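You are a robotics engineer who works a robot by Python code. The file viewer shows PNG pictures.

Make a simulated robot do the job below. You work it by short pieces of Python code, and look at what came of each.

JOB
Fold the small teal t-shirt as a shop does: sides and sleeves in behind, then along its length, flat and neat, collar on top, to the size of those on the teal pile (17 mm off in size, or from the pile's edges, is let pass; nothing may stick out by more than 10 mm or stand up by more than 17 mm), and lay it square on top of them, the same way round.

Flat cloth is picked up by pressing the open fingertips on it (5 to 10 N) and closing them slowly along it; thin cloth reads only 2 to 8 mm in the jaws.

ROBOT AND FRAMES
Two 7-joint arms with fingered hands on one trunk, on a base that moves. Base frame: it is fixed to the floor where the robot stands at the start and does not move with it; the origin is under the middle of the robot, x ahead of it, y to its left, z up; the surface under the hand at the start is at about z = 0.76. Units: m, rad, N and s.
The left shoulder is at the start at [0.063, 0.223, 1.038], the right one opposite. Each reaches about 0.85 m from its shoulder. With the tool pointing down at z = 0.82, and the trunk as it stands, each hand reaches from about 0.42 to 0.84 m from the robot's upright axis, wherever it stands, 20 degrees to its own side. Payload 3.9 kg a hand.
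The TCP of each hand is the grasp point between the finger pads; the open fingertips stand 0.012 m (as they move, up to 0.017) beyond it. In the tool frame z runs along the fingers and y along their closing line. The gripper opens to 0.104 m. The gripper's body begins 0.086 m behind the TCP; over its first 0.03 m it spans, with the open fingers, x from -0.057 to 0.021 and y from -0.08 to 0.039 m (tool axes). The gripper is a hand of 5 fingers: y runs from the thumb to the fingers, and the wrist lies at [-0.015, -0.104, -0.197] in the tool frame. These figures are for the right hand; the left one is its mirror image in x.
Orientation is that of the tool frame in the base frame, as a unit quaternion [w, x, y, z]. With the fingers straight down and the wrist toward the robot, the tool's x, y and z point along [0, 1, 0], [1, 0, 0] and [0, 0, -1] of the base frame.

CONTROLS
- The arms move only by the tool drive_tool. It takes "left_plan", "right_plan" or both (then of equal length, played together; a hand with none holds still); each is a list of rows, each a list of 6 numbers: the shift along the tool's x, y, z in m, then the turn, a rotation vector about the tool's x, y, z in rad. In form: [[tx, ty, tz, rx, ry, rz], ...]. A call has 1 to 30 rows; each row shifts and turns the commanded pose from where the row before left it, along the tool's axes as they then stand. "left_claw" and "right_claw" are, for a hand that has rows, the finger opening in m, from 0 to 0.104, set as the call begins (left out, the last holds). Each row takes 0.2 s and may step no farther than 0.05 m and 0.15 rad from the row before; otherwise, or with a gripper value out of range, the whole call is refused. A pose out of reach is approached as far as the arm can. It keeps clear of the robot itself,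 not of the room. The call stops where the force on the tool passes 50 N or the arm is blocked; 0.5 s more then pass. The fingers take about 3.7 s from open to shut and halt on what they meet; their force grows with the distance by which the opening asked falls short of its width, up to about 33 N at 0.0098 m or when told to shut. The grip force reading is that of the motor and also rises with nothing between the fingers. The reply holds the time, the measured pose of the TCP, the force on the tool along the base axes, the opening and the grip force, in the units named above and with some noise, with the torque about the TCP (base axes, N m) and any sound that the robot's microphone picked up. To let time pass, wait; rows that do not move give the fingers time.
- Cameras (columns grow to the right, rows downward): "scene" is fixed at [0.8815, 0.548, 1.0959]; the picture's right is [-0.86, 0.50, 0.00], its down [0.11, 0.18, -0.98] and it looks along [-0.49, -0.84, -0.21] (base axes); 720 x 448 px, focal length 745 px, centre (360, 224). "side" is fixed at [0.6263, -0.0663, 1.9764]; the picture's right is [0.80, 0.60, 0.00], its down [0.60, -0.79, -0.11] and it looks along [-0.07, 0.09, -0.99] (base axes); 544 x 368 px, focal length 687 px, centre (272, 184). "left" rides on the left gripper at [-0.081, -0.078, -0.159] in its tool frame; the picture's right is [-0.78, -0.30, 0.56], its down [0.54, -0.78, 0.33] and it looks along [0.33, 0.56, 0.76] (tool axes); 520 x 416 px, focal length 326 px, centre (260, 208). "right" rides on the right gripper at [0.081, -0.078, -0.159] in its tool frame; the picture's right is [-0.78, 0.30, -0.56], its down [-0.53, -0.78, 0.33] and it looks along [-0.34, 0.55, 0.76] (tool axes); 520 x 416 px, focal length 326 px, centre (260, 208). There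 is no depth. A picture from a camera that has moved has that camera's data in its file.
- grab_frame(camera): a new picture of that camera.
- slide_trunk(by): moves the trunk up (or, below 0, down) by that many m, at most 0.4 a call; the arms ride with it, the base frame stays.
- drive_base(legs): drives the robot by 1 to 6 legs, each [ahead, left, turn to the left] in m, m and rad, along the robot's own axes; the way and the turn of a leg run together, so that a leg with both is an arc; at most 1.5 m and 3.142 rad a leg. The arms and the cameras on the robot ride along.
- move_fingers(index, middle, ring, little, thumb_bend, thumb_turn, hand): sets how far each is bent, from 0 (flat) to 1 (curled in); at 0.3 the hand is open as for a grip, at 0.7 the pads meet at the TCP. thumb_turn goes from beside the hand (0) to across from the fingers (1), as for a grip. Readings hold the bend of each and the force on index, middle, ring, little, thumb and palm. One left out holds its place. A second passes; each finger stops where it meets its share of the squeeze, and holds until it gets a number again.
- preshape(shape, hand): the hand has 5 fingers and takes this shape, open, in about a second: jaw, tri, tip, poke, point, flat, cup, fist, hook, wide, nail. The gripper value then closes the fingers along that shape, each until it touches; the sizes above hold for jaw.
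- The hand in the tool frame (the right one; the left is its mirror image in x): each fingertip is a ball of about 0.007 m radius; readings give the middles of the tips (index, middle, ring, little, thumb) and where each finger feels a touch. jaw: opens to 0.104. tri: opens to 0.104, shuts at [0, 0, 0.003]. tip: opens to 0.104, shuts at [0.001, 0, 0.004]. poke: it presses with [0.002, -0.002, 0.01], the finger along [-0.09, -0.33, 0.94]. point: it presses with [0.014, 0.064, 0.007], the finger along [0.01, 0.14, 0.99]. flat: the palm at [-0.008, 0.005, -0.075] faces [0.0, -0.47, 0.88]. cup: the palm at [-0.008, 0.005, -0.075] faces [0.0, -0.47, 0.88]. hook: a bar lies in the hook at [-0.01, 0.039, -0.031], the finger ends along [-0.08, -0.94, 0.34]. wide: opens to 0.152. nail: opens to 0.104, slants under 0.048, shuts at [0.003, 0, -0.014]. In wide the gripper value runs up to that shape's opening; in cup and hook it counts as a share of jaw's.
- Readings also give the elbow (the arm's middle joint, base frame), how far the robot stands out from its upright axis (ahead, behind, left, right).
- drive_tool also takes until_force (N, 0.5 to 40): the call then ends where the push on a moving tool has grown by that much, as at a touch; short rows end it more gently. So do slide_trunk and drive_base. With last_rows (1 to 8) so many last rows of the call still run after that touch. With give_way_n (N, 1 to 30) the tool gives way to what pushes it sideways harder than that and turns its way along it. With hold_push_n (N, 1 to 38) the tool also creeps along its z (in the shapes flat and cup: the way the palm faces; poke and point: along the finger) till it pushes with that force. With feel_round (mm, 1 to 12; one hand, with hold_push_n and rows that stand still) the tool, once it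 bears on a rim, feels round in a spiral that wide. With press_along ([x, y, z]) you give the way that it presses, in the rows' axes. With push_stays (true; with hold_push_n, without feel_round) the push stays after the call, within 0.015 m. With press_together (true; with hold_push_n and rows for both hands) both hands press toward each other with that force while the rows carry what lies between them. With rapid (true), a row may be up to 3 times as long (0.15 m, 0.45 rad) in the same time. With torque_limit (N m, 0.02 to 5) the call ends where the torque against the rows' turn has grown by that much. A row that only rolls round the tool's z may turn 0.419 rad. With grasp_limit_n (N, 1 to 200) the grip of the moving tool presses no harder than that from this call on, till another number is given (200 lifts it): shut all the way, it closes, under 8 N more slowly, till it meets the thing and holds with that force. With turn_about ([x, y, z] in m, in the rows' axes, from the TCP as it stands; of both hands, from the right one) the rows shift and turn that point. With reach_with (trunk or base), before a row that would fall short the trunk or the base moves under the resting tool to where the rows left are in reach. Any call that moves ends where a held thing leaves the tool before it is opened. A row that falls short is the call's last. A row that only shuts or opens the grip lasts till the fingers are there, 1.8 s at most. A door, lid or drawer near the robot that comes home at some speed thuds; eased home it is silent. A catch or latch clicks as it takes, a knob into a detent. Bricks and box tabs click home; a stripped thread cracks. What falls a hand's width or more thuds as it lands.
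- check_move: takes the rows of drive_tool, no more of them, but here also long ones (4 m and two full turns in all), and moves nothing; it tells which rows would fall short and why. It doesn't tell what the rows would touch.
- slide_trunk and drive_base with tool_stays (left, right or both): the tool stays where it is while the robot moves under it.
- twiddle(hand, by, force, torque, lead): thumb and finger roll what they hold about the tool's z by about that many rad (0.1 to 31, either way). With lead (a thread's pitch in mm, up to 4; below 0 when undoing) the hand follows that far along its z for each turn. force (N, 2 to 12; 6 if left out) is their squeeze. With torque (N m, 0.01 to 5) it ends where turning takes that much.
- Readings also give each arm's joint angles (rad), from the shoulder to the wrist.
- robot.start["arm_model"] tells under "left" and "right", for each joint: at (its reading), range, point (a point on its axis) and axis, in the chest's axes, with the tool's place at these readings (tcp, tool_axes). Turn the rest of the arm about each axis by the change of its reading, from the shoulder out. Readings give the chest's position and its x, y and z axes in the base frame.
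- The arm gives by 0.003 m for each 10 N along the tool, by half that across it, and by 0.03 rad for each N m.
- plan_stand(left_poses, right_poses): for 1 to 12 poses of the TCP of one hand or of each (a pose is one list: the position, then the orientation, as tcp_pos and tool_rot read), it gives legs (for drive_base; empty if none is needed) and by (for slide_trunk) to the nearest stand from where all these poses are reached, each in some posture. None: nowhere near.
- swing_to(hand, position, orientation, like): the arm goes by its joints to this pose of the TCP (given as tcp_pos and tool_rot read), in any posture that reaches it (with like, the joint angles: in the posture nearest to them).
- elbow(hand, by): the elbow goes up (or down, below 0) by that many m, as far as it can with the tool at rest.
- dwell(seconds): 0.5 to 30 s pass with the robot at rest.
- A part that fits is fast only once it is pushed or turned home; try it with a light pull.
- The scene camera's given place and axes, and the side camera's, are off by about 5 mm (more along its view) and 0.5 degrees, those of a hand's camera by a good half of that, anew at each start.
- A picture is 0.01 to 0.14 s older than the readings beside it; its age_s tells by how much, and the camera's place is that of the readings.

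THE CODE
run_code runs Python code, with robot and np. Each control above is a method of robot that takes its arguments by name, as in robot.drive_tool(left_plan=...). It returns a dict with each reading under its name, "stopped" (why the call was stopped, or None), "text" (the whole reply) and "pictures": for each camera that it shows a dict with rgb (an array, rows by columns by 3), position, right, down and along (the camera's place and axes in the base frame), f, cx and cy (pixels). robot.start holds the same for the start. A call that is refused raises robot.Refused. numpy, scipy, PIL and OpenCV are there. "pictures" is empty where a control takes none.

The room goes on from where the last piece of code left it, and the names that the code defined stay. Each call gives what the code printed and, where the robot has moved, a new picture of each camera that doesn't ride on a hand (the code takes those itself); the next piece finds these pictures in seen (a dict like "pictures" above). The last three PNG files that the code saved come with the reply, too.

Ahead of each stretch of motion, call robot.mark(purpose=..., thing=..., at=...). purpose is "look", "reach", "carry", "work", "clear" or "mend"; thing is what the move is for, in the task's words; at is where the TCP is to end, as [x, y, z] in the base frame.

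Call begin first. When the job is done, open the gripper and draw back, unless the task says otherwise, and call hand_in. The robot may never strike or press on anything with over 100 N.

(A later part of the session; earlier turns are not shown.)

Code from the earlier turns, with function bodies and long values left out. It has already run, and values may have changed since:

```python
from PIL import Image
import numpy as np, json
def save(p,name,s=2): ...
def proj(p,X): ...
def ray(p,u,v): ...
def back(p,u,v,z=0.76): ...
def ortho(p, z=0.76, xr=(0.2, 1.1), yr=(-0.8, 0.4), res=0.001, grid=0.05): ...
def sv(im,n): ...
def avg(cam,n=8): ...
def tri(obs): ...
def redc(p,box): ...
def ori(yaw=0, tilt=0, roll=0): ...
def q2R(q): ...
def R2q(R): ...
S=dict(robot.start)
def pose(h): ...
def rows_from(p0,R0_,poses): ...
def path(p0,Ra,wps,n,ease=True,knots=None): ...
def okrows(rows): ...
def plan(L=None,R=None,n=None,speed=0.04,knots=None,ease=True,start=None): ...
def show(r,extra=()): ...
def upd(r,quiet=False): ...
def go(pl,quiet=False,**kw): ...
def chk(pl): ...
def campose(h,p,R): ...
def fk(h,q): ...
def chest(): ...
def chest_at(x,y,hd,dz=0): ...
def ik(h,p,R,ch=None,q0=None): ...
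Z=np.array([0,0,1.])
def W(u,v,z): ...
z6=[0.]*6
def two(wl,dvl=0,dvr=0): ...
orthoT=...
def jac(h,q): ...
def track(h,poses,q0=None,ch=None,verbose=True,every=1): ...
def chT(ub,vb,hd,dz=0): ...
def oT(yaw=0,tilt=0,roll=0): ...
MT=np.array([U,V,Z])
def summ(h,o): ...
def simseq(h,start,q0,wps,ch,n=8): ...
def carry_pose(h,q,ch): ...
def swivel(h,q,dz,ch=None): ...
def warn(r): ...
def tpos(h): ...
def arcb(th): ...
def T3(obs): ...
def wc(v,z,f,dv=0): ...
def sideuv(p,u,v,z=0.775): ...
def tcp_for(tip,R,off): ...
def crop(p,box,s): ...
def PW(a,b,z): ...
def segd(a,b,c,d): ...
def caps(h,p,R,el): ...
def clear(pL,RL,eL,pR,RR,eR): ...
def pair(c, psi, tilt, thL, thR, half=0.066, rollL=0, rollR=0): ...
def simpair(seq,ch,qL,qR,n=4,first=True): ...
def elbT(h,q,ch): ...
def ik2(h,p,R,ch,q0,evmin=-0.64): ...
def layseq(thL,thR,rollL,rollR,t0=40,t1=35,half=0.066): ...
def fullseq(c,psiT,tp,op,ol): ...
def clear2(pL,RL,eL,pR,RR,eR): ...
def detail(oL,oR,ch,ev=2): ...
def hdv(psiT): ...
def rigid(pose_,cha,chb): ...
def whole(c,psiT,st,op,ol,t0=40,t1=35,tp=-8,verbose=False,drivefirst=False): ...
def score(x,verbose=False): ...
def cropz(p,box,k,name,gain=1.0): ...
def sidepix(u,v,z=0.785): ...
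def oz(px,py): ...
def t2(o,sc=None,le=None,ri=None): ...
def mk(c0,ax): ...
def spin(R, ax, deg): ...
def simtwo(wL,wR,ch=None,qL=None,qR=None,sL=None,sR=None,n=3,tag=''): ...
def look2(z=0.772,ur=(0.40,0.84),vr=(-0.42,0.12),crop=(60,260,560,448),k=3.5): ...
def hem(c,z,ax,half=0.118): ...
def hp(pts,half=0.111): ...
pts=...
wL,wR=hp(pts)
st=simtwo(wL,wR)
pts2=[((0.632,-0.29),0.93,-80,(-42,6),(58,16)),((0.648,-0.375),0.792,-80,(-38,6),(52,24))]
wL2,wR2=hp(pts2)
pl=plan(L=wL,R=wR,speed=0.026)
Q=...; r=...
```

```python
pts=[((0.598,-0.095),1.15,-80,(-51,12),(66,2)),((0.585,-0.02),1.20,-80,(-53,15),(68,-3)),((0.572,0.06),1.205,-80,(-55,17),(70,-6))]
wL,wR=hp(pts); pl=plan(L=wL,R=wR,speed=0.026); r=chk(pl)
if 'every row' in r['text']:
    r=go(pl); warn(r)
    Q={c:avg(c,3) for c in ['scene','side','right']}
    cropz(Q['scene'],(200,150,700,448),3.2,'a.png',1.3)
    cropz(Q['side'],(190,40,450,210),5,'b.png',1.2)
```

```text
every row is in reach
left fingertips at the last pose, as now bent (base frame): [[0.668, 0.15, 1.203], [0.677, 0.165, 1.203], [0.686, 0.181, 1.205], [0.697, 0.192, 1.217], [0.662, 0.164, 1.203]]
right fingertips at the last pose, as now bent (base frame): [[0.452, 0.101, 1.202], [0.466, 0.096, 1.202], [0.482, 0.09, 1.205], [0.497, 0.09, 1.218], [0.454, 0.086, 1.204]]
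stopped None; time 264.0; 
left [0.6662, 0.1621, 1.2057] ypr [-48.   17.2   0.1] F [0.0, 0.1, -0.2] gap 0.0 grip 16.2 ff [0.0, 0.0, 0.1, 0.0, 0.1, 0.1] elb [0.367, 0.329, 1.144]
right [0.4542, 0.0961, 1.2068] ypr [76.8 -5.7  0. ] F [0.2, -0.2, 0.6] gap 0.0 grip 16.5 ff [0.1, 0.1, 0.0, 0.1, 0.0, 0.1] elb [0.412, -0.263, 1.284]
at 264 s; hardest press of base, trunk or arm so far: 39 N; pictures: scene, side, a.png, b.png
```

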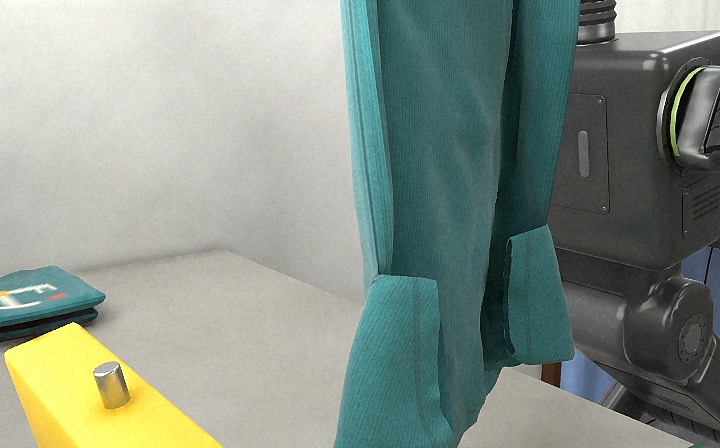

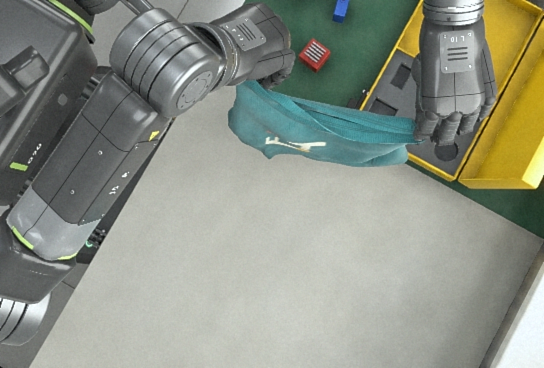

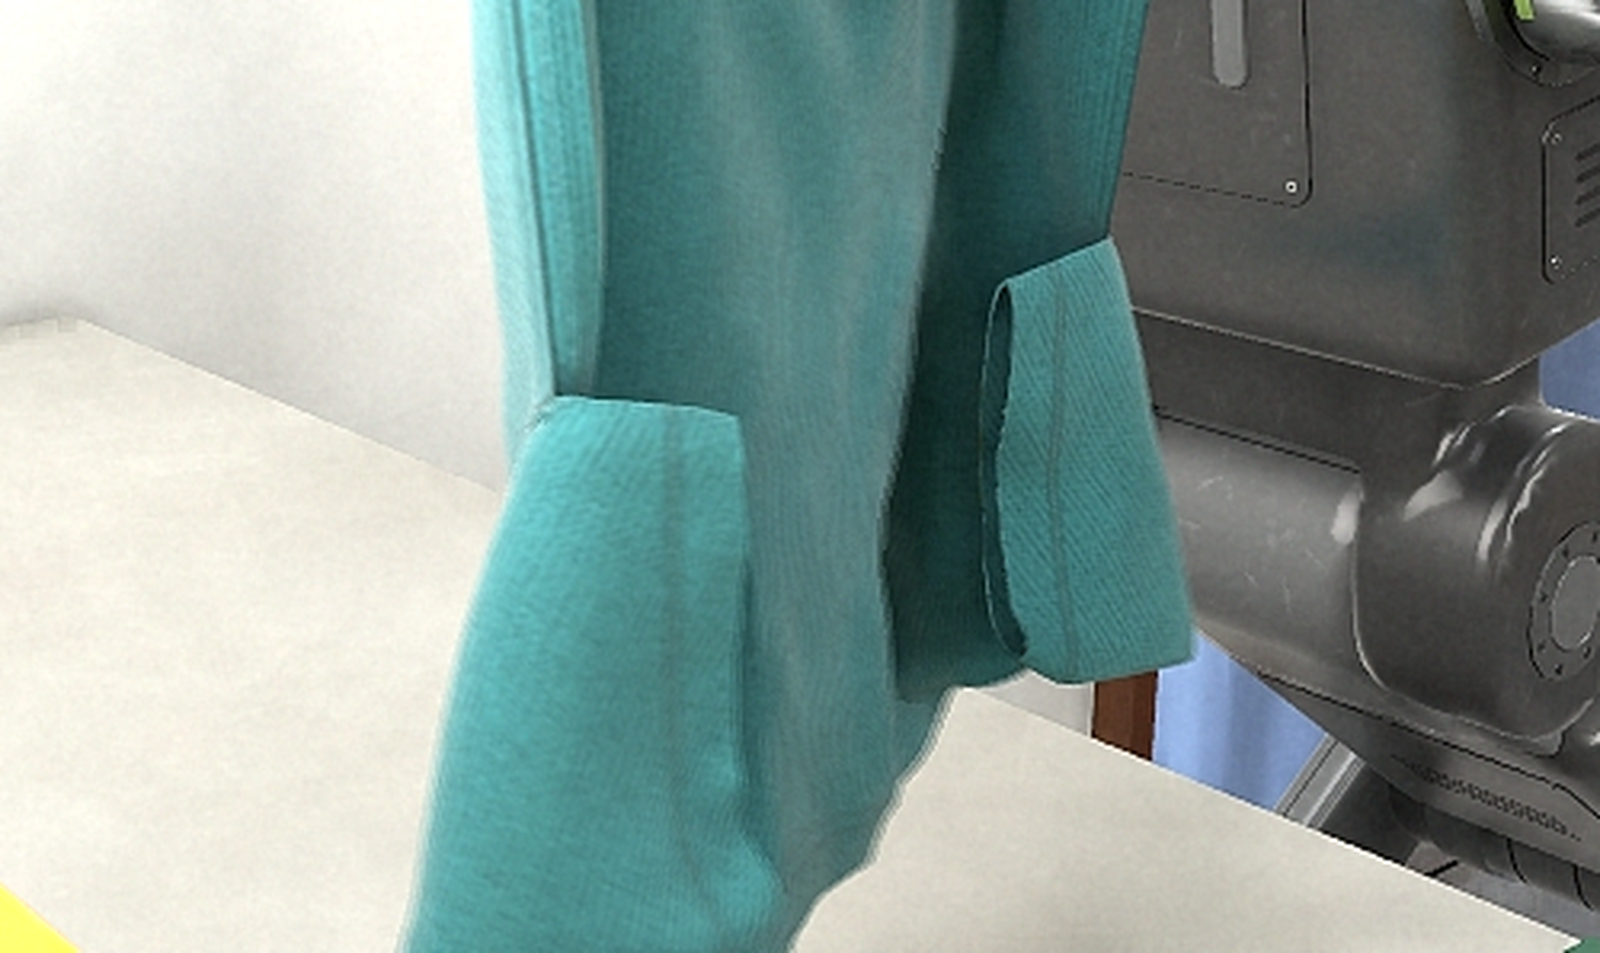

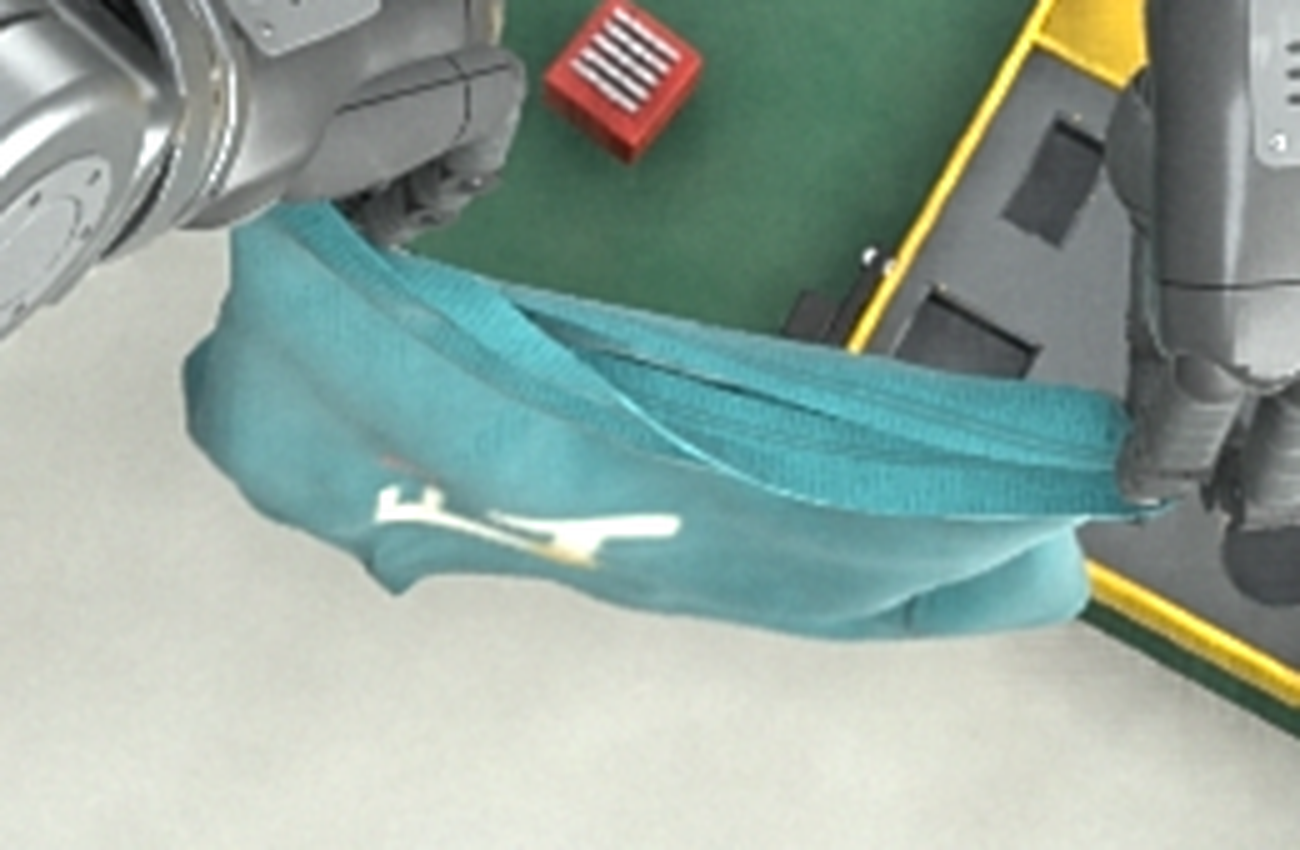

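```python
pts=[((0.573,0.055),1.177,-80,(-55,16),(70,-5)),((0.581,0.010),1.155,-80,(-54,15),(69,-3)),((0.590,-0.040),1.115,-80,(-52,13),(67,0)),((0.602,-0.110),1.045,-80,(-49,11),(64,6))]
wL,wR=hp(pts); pl=plan(L=wL,R=wR,speed=0.022); print(len(pl['left_plan'])); r=chk(pl)
if 'every row' in r['text']:
    r=go(pl); warn(r)
    Q={c:avg(c,4) for c in ['scene','side','left','right']}
    cropz(Q['scene'],(150,150,650,448),3.2,'a.png',1.3)
    sv(orthoT(Q['side'],z=0.768,ur=(0.33,0.80),vr=(-0.25,0.14),res=0.0004),'o1.png')
    cropz(Q['right'],(0,150,300,400),4,'c.png',1.2)
```

```text
14
every row is in reach
left fingertips at the last pose, as now bent (base frame): [[0.72, -0.015, 1.041], [0.727, 0.001, 1.041], [0.735, 0.018, 1.044], [0.746, 0.029, 1.057], [0.712, -0.002, 1.042]]
right fingertips at the last pose, as now bent (base frame): [[0.504, -0.063, 1.041], [0.517, -0.069, 1.041], [0.532, -0.077, 1.044], [0.546, -0.082, 1.057], [0.504, -0.079, 1.041]]
stopped None; time 269.5; 
left [0.717, -0.0037, 1.0445] ypr [-41.9  11.   -0. ] F [-0.1, 0.4, 0.1] gap 0.0 grip 16.0 ff [0.1, 0.0, 0.0, 0.1, 0.0, 0.0] elb [0.418, 0.289, 1.095]
right [0.5053, -0.068, 1.0449] ypr [71.4  5.5  0.2] F [0.4, 0.6, 0.7] gap 0.0 grip 16.0 ff [0.1, 0.1, 0.0, 0.0, 0.1, 0.0] elb [0.451, -0.49, 1.201]
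at 270 s; hardest press of base, trunk or arm so far: 39 N; pictures: scene, side, a.png, o1.png, c.png
```

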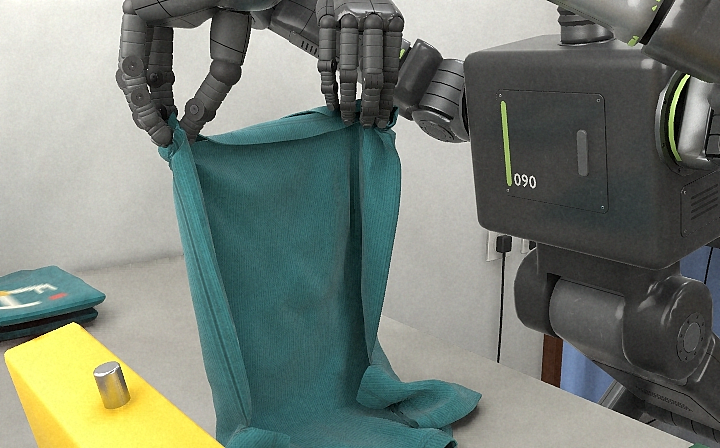

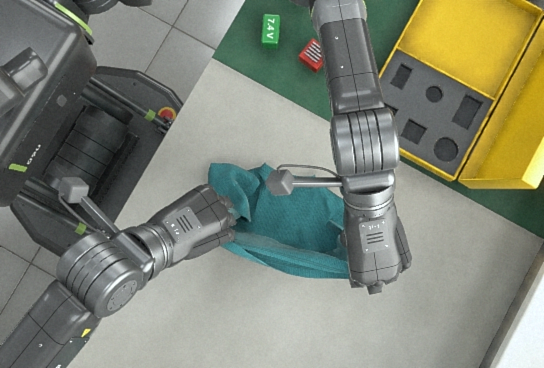

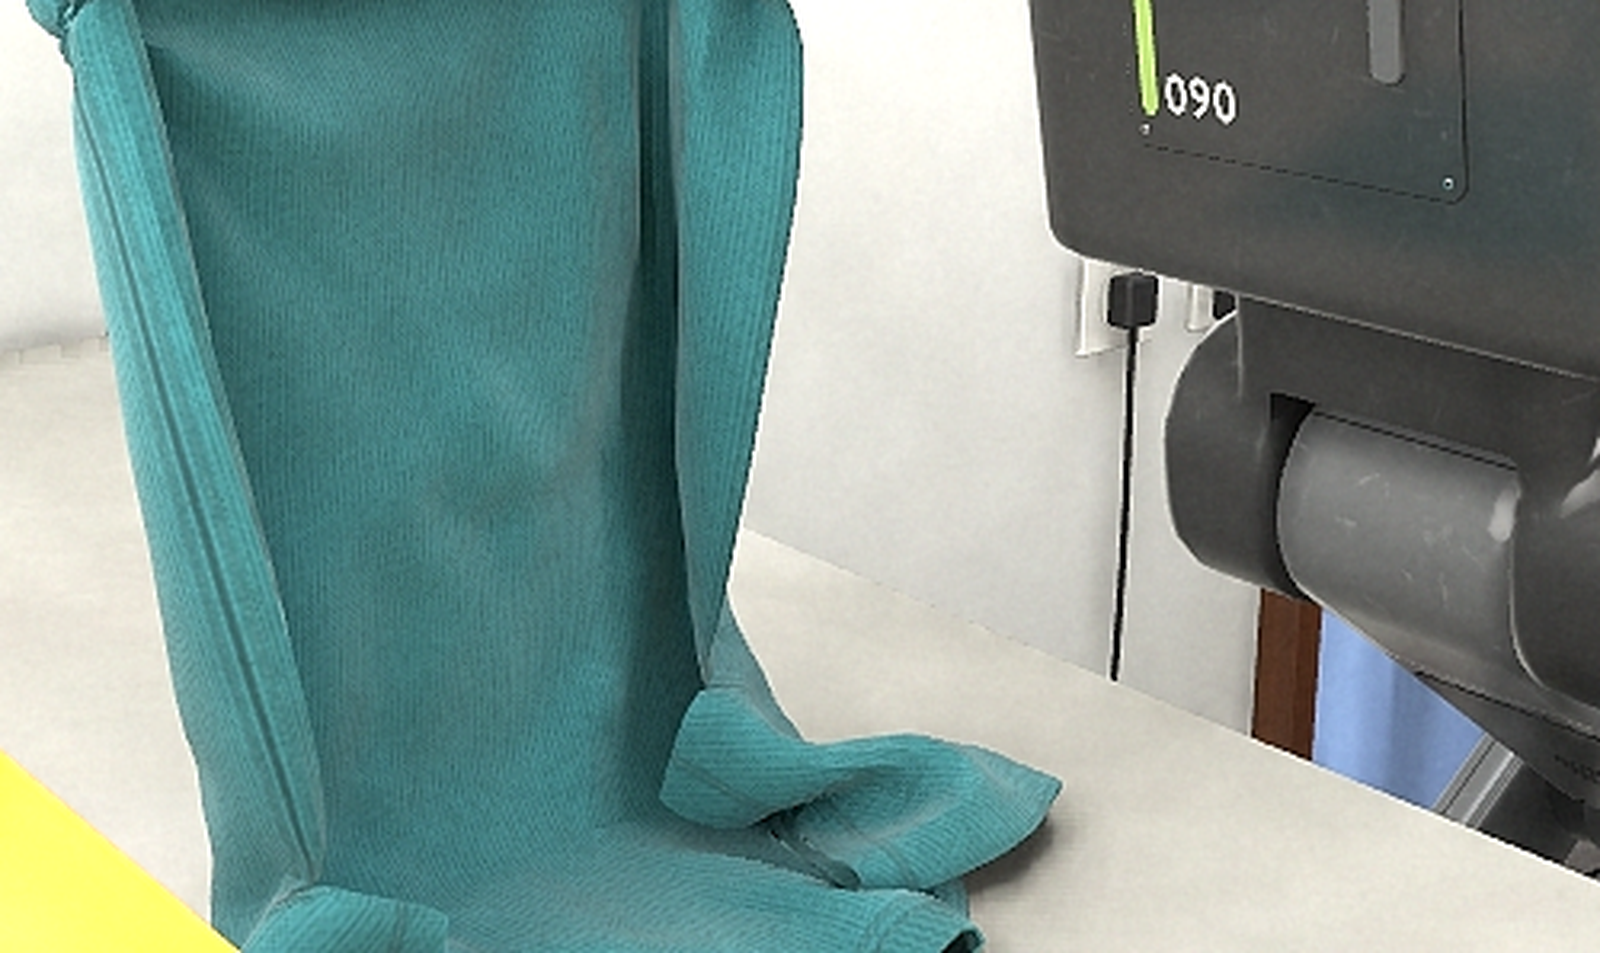

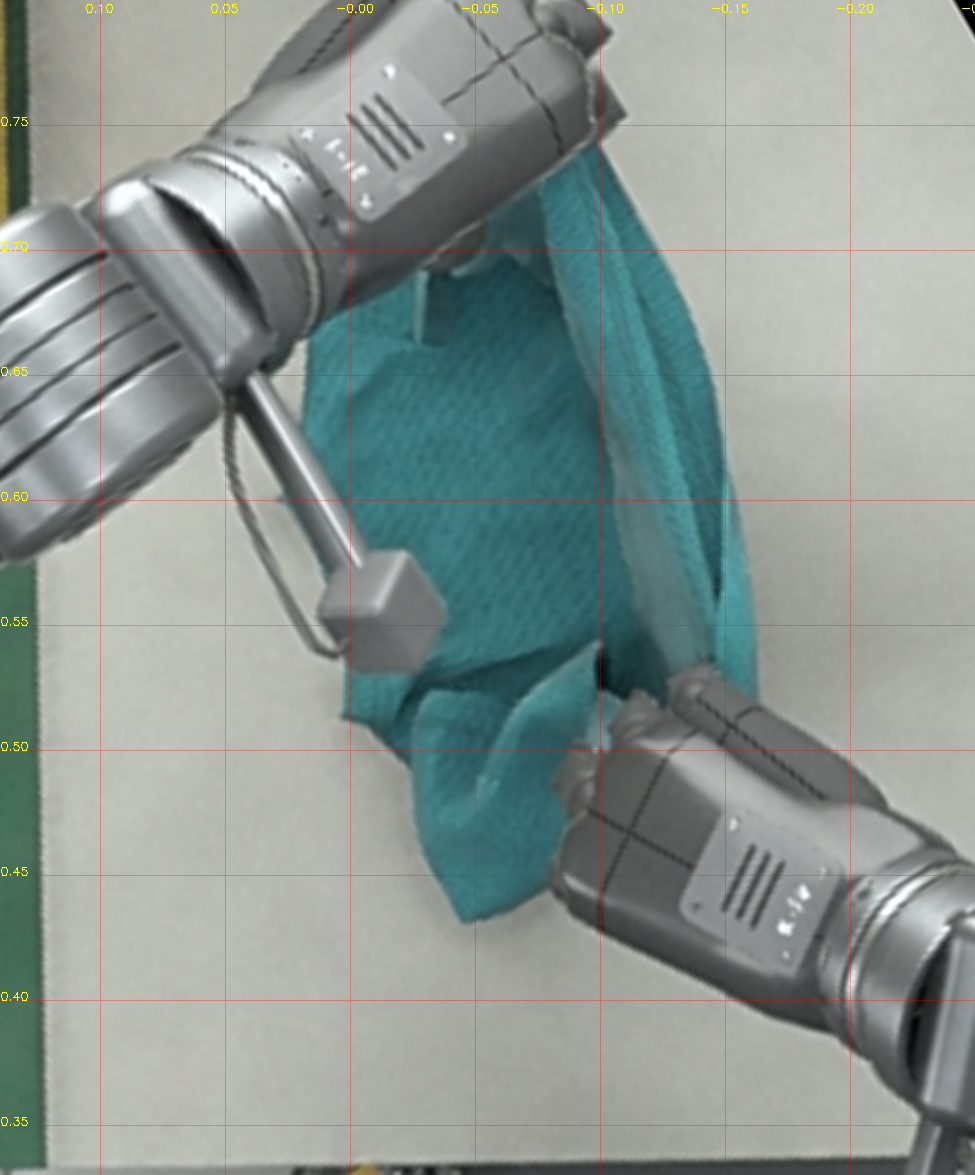

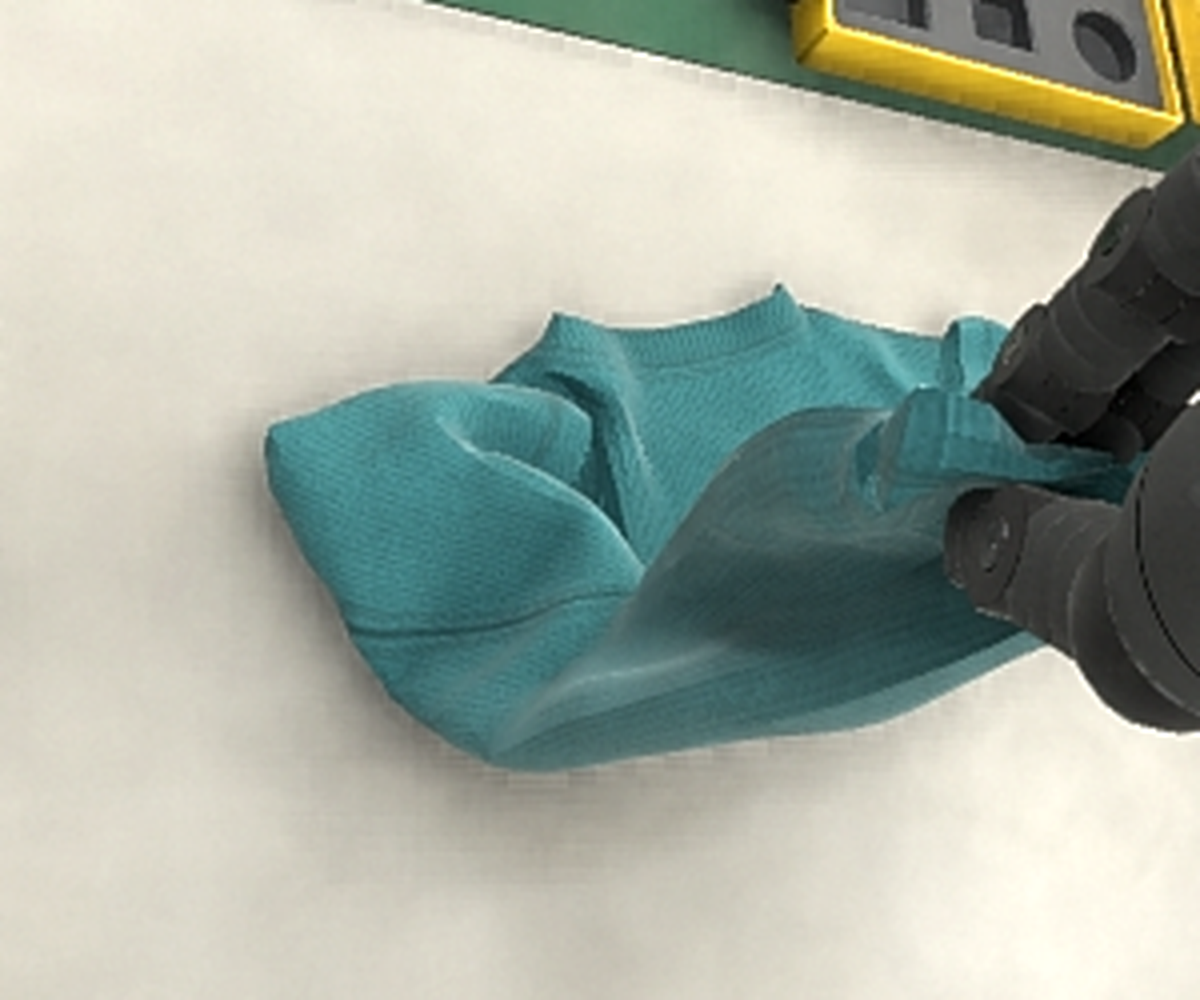

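```python
for rr in [(52,24),(35,15),(70,20),(85,20),(60,5)]:
    pts2=[((0.625,-0.245),0.91,-80,(-43,8),((64+rr[0])/2,(6+rr[1])/2)),((0.647,-0.372),0.788,-80,(-38,6),rr)]
    wL2,wR2=hp(pts2); simtwo(wL2,wR2,tag=str(rr),n=5)
```

```text
(52, 24) cl 0.049 cam fing at 0 
     l err 0.000 minmargin j2 0.09 q4min 0.60 elb zmin 0.997 (u 0.47) v[-0.04,0.22] [ 1.6 -0.3 -1.5  0.6  1.2 -0.8  0.4] 
     r err 0.000 minmargin j4 0.19 q4min 2.10 elb zmin 1.032 (u 0.20) v[-0.69,-0.57] [ 1.7  1.5 -2.   2.1  2.3 -0.3 -1.1]
(35, 15) cl 0.049 cam fing at 0 
     l err 0.000 minmargin j2 0.09 q4min 0.60 elb zmin 0.997 (u 0.47) v[-0.04,0.22] [ 1.6 -0.3 -1.5  0.6  1.2 -0.8  0.4] 
     r err 0.000 minmargin j4 0.13 q4min 2.13 elb zmin 1.038 (u 0.21) v[-0.69,-0.57] [ 1.9  1.5 -2.1  2.3  1.  -0.4  0.5]
(70, 20) cl 0.049 cam fing at 0 
     l err 0.000 minmargin j2 0.09 q4min 0.60 elb zmin 0.997 (u 0.47) v[-0.04,0.22] [ 1.6 -0.3 -1.5  0.6  1.2 -0.8  0.4] 
     r err 0.000 minmargin j4 0.28 q4min 1.92 elb zmin 1.027 (u 0.24) v[-0.68,-0.57] [ 1.6  1.4 -1.8  1.9  2.4 -0.7 -1.3]
(85, 20) cl 0.048 cam fing at 0 
     l err 0.000 minmargin j2 0.09 q4min 0.60 elb zmin 0.997 (u 0.47) v[-0.04,0.22] [ 1.6 -0.3 -1.5  0.6  1.2 -0.8  0.4] 
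     r err 0.000 minmargin j4 0.33 q4min 1.76 elb zmin 1.017 (u 0.27) v[-0.67,-0.57] [ 1.5  1.3 -1.6  1.8  2.5 -1.  -1.5]
(60, 5) cl 0.044 cam fing at 8 
     l err 0.000 minmargin j2 0.09 q4min 0.60 elb zmin 0.997 (u 0.47) v[-0.04,0.22] [ 1.6 -0.3 -1.5  0.6  1.2 -0.8  0.4] 
     r err 0.000 minmargin j4 0.28 q4min 2.05 elb zmin 1.044 (u 0.25) v[-0.68,-0.57] [ 1.9  1.4 -1.9  2.1  1.8 -0.7 -0.6]
at 270 s; hardest press of base, trunk or arm so far: 39 N; pictures: none, as the robot has not moved
```

```python
pts2=[((0.625,-0.245),0.91,-80,(-43,8),(74,14)),((0.647,-0.372),0.788,-80,(-38,6),(82,24))]
wL2,wR2=hp(pts2); pl=plan(L=wL2,R=wR2,speed=0.024); print(len(pl['left_plan'])); r=chk(pl)
if 'every row' in r['text']:
    r=go(pl); warn(r); print(np.round(MT@np.array(S['right_elbow']),3))
    Q=look2(z=0.768,ur=(0.36,0.84),vr=(-0.42,0.10),crop=(60,260,560,448))
```

```text
17
every row is in reach
left fingertips at the last pose, as now bent (base frame): [[0.797, -0.268, 0.783], [0.802, -0.251, 0.784], [0.807, -0.233, 0.787], [0.816, -0.221, 0.799], [0.788, -0.257, 0.785]]
right fingertips at the last pose, as now bent (base frame): [[0.578, -0.317, 0.785], [0.592, -0.319, 0.785], [0.609, -0.323, 0.787], [0.624, -0.327, 0.799], [0.583, -0.331, 0.781]]
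stopped None; time 274.7; 
left [0.7935, -0.2572, 0.7873] ypr [-31.4   5.8   0. ] F [-0.1, 0.5, 0.1] gap 0.0 grip 15.6 ff [0.0, 0.0, 0.0, 0.0, 0.0, 0.0] elb [0.47, 0.026, 0.995]
right [0.5806, -0.3228, 0.7869] ypr [88.5 24.  -0.3] F [0.6, 1.0, 0.3] gap 0.0 grip 15.8 ff [0.0, 0.0, 0.1, 0.0, 0.0, 0.0] elb [0.336, -0.641, 1.015]
[ 0.255 -0.677  1.015]
at 275 s; hardest press of base, trunk or arm so far: 39 N; pictures: scene, side, o1.png, a.png, h.png
```

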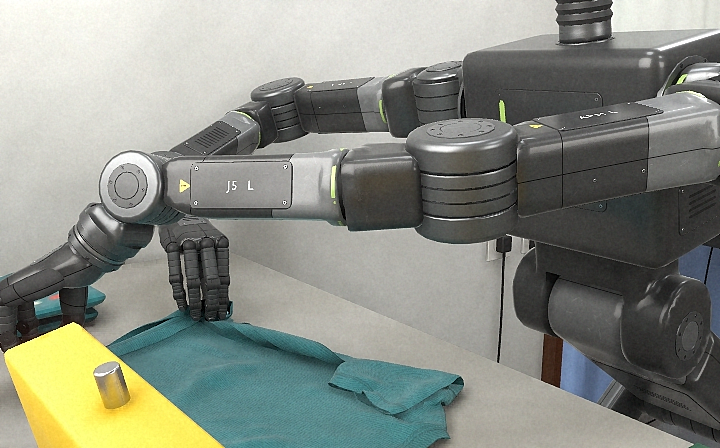

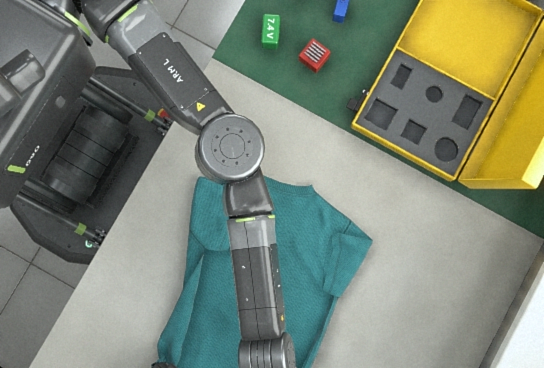

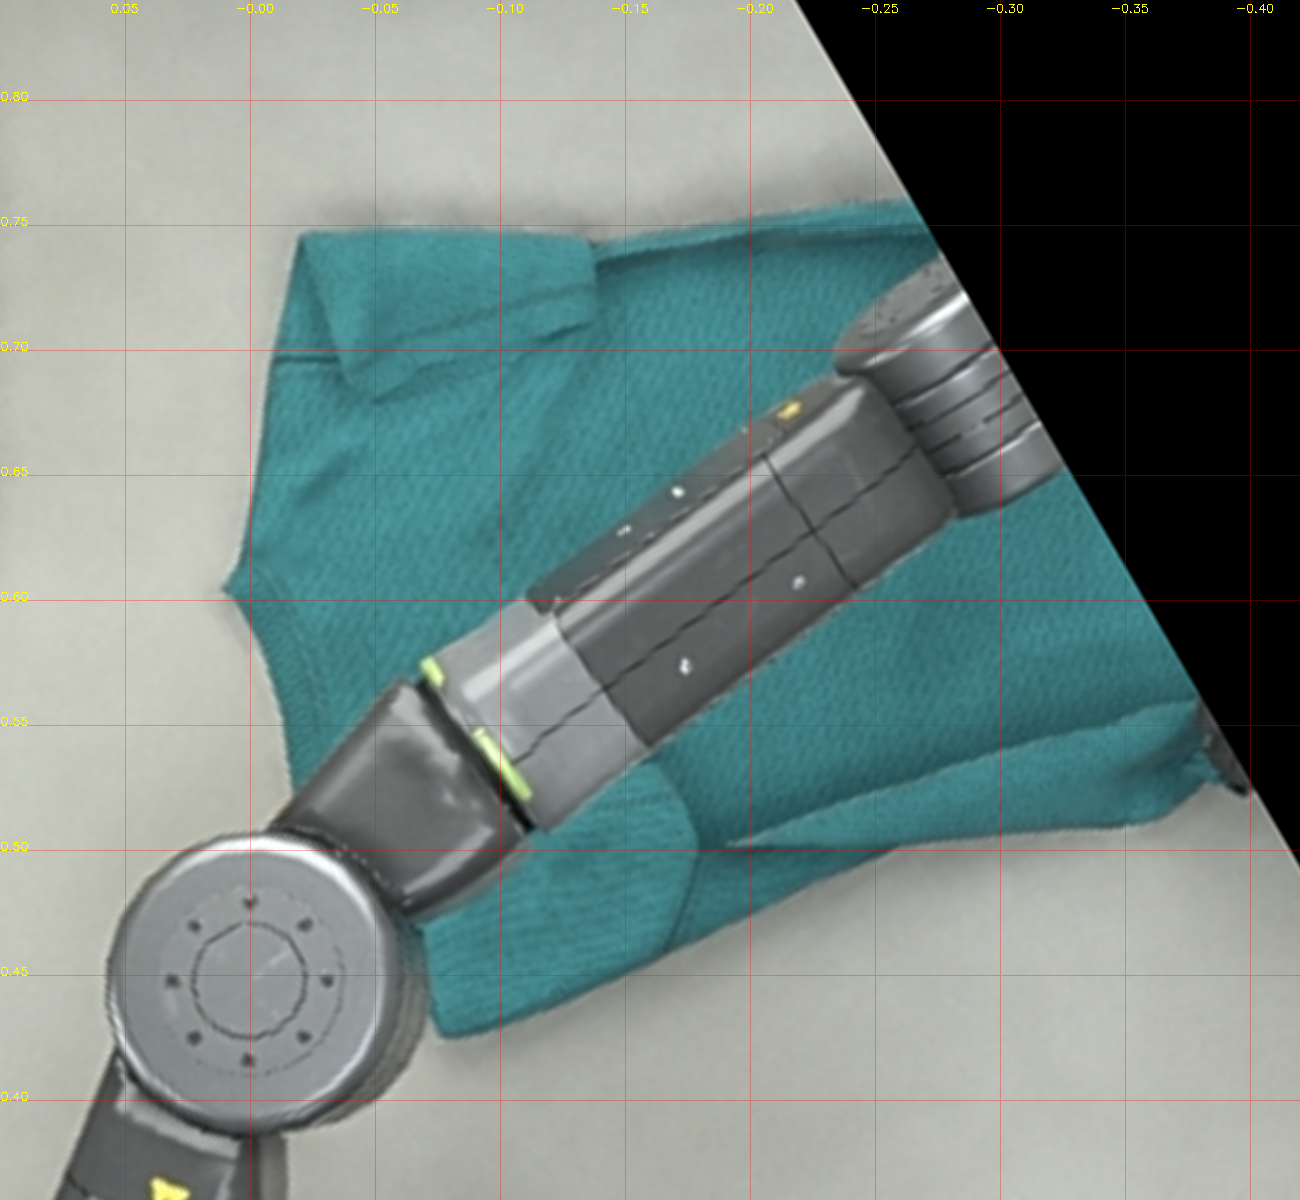

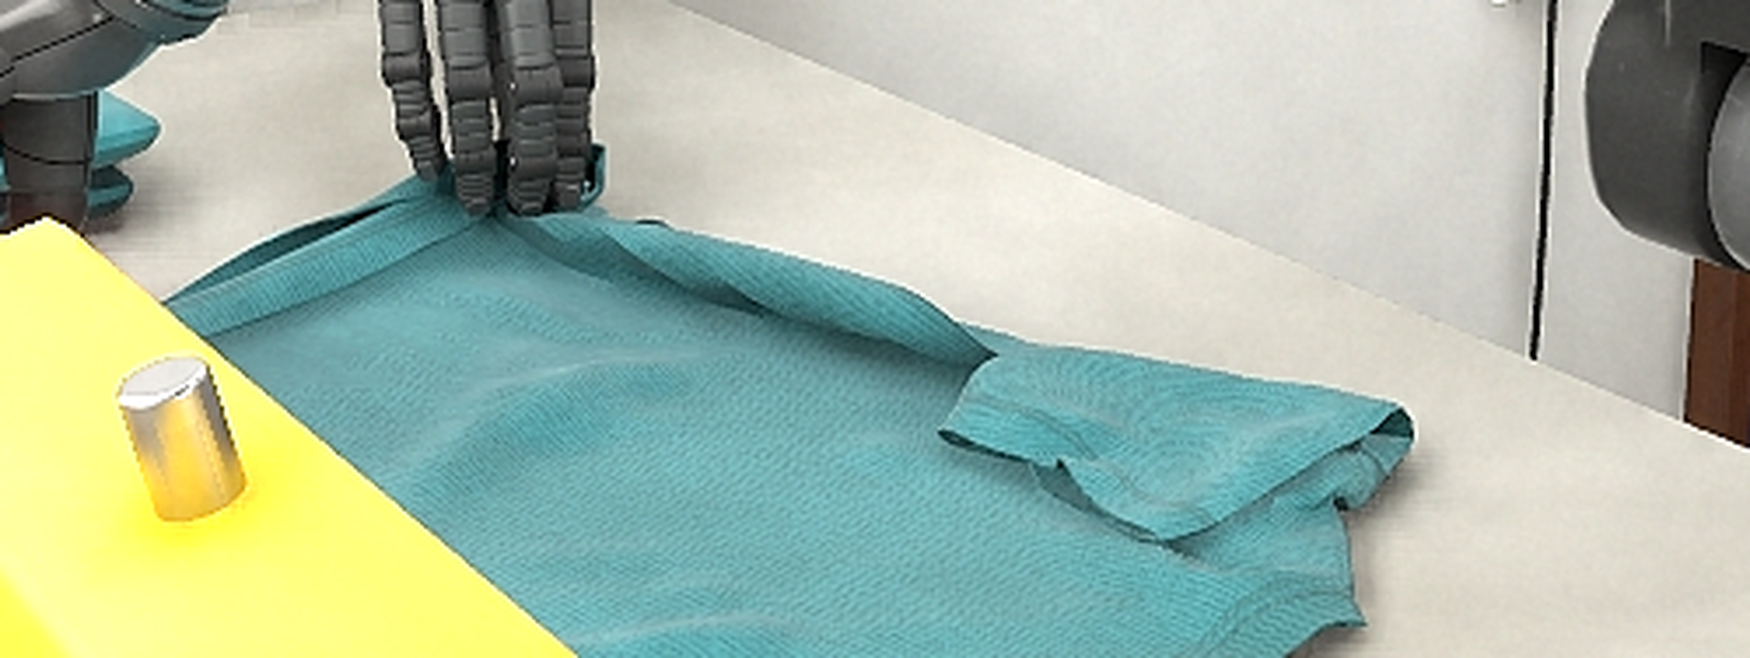

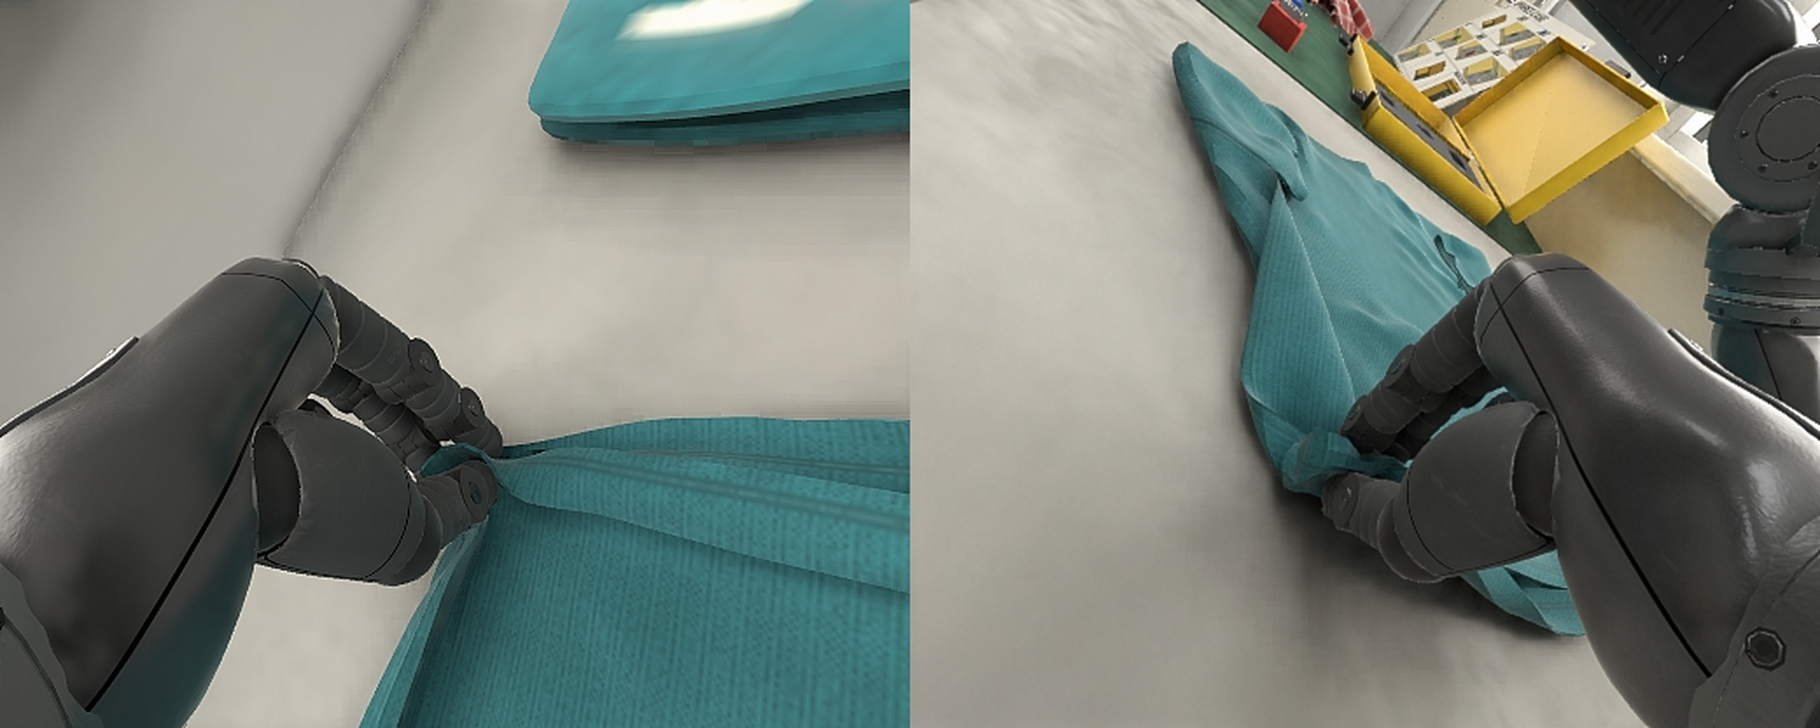

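```python
pL,RL=pose('left'); pR,RR=pose('right'); f=hdv(-80)
wL=[(pL+0.008*f+0.05*Z,RL),(W(0.72,-0.18,0.89),oT(-45,3)),(W(0.66,0.06,0.90),oT(-55,0))]
wR=[(pR+0.015*f+0.04*Z,RR),(W(0.555,-0.41,0.87),oT(78,12)),(W(0.565,-0.41,0.89),oT(75,5))]
simtwo(wL,wR)
pl=plan(L=wL,R=wR,speed=0.04,knots=[0,0.2,0.55,1]); pl={k:[z6]*5+v for k,v in pl.items()}; r=chk(pl)
if 'every row' in r['text']:
    robot.mark(purpose='clear',thing='small teal t-shirt, laid out again',at=list(wL[-1][0]))
    r=go(pl,left_claw=0.03,right_claw=0.03); warn(r)
    Q=look2(z=0.768,ur=(0.36,0.84),vr=(-0.42,0.10),crop=(60,260,560,448))
```

```text
cl 0.061 cam fing at 0 
     l err 0.000 minmargin j2 0.07 q4min 0.58 elb zmin 1.004 (u 0.47) v[-0.05,0.33] [ 1.7  0.9 -1.3  1.7  1.7 -1.2 -0.3] 
     r err 0.000 minmargin j5 0.28 q4min 1.77 elb zmin 1.017 (u 0.25) v[-0.68,-0.67] [ 1.9  1.3 -1.6  1.8  2.2 -1.1 -0.9]
every row is in reach
left fingertips at the last pose, as now bent (base frame): [[0.644, 0.127, 0.895], [0.656, 0.143, 0.896], [0.666, 0.159, 0.9], [0.679, 0.166, 0.912], [0.641, 0.141, 0.898]]
right fingertips at the last pose, as now bent (base frame): [[0.608, -0.334, 0.887], [0.622, -0.337, 0.887], [0.639, -0.342, 0.889], [0.654, -0.343, 0.903], [0.611, -0.348, 0.887]]
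stopped None; time 281.8; 
left [0.6454, 0.1388, 0.9002] ypr [-47.9   0.2  -0.1] F [-0.1, 0.4, 0.1] gap 0.0318 grip 0.1 ff [0.0, 0.0, 0.0, 0.0, 0.0, 0.0] elb [0.331, 0.379, 1.03]
right [0.6113, -0.3384, 0.8903] ypr [82.4  5.2 -0.1] F [0.5, 0.6, 0.6] gap 0.0311 grip 0.0 ff [0.1, 0.0, 0.0, 0.1, 0.0, 0.0] elb [0.359, -0.632, 1.052]
at 282 s; hardest press of base, trunk or arm so far: 39 N; pictures: scene, side, o1.png, a.png, h.png
```

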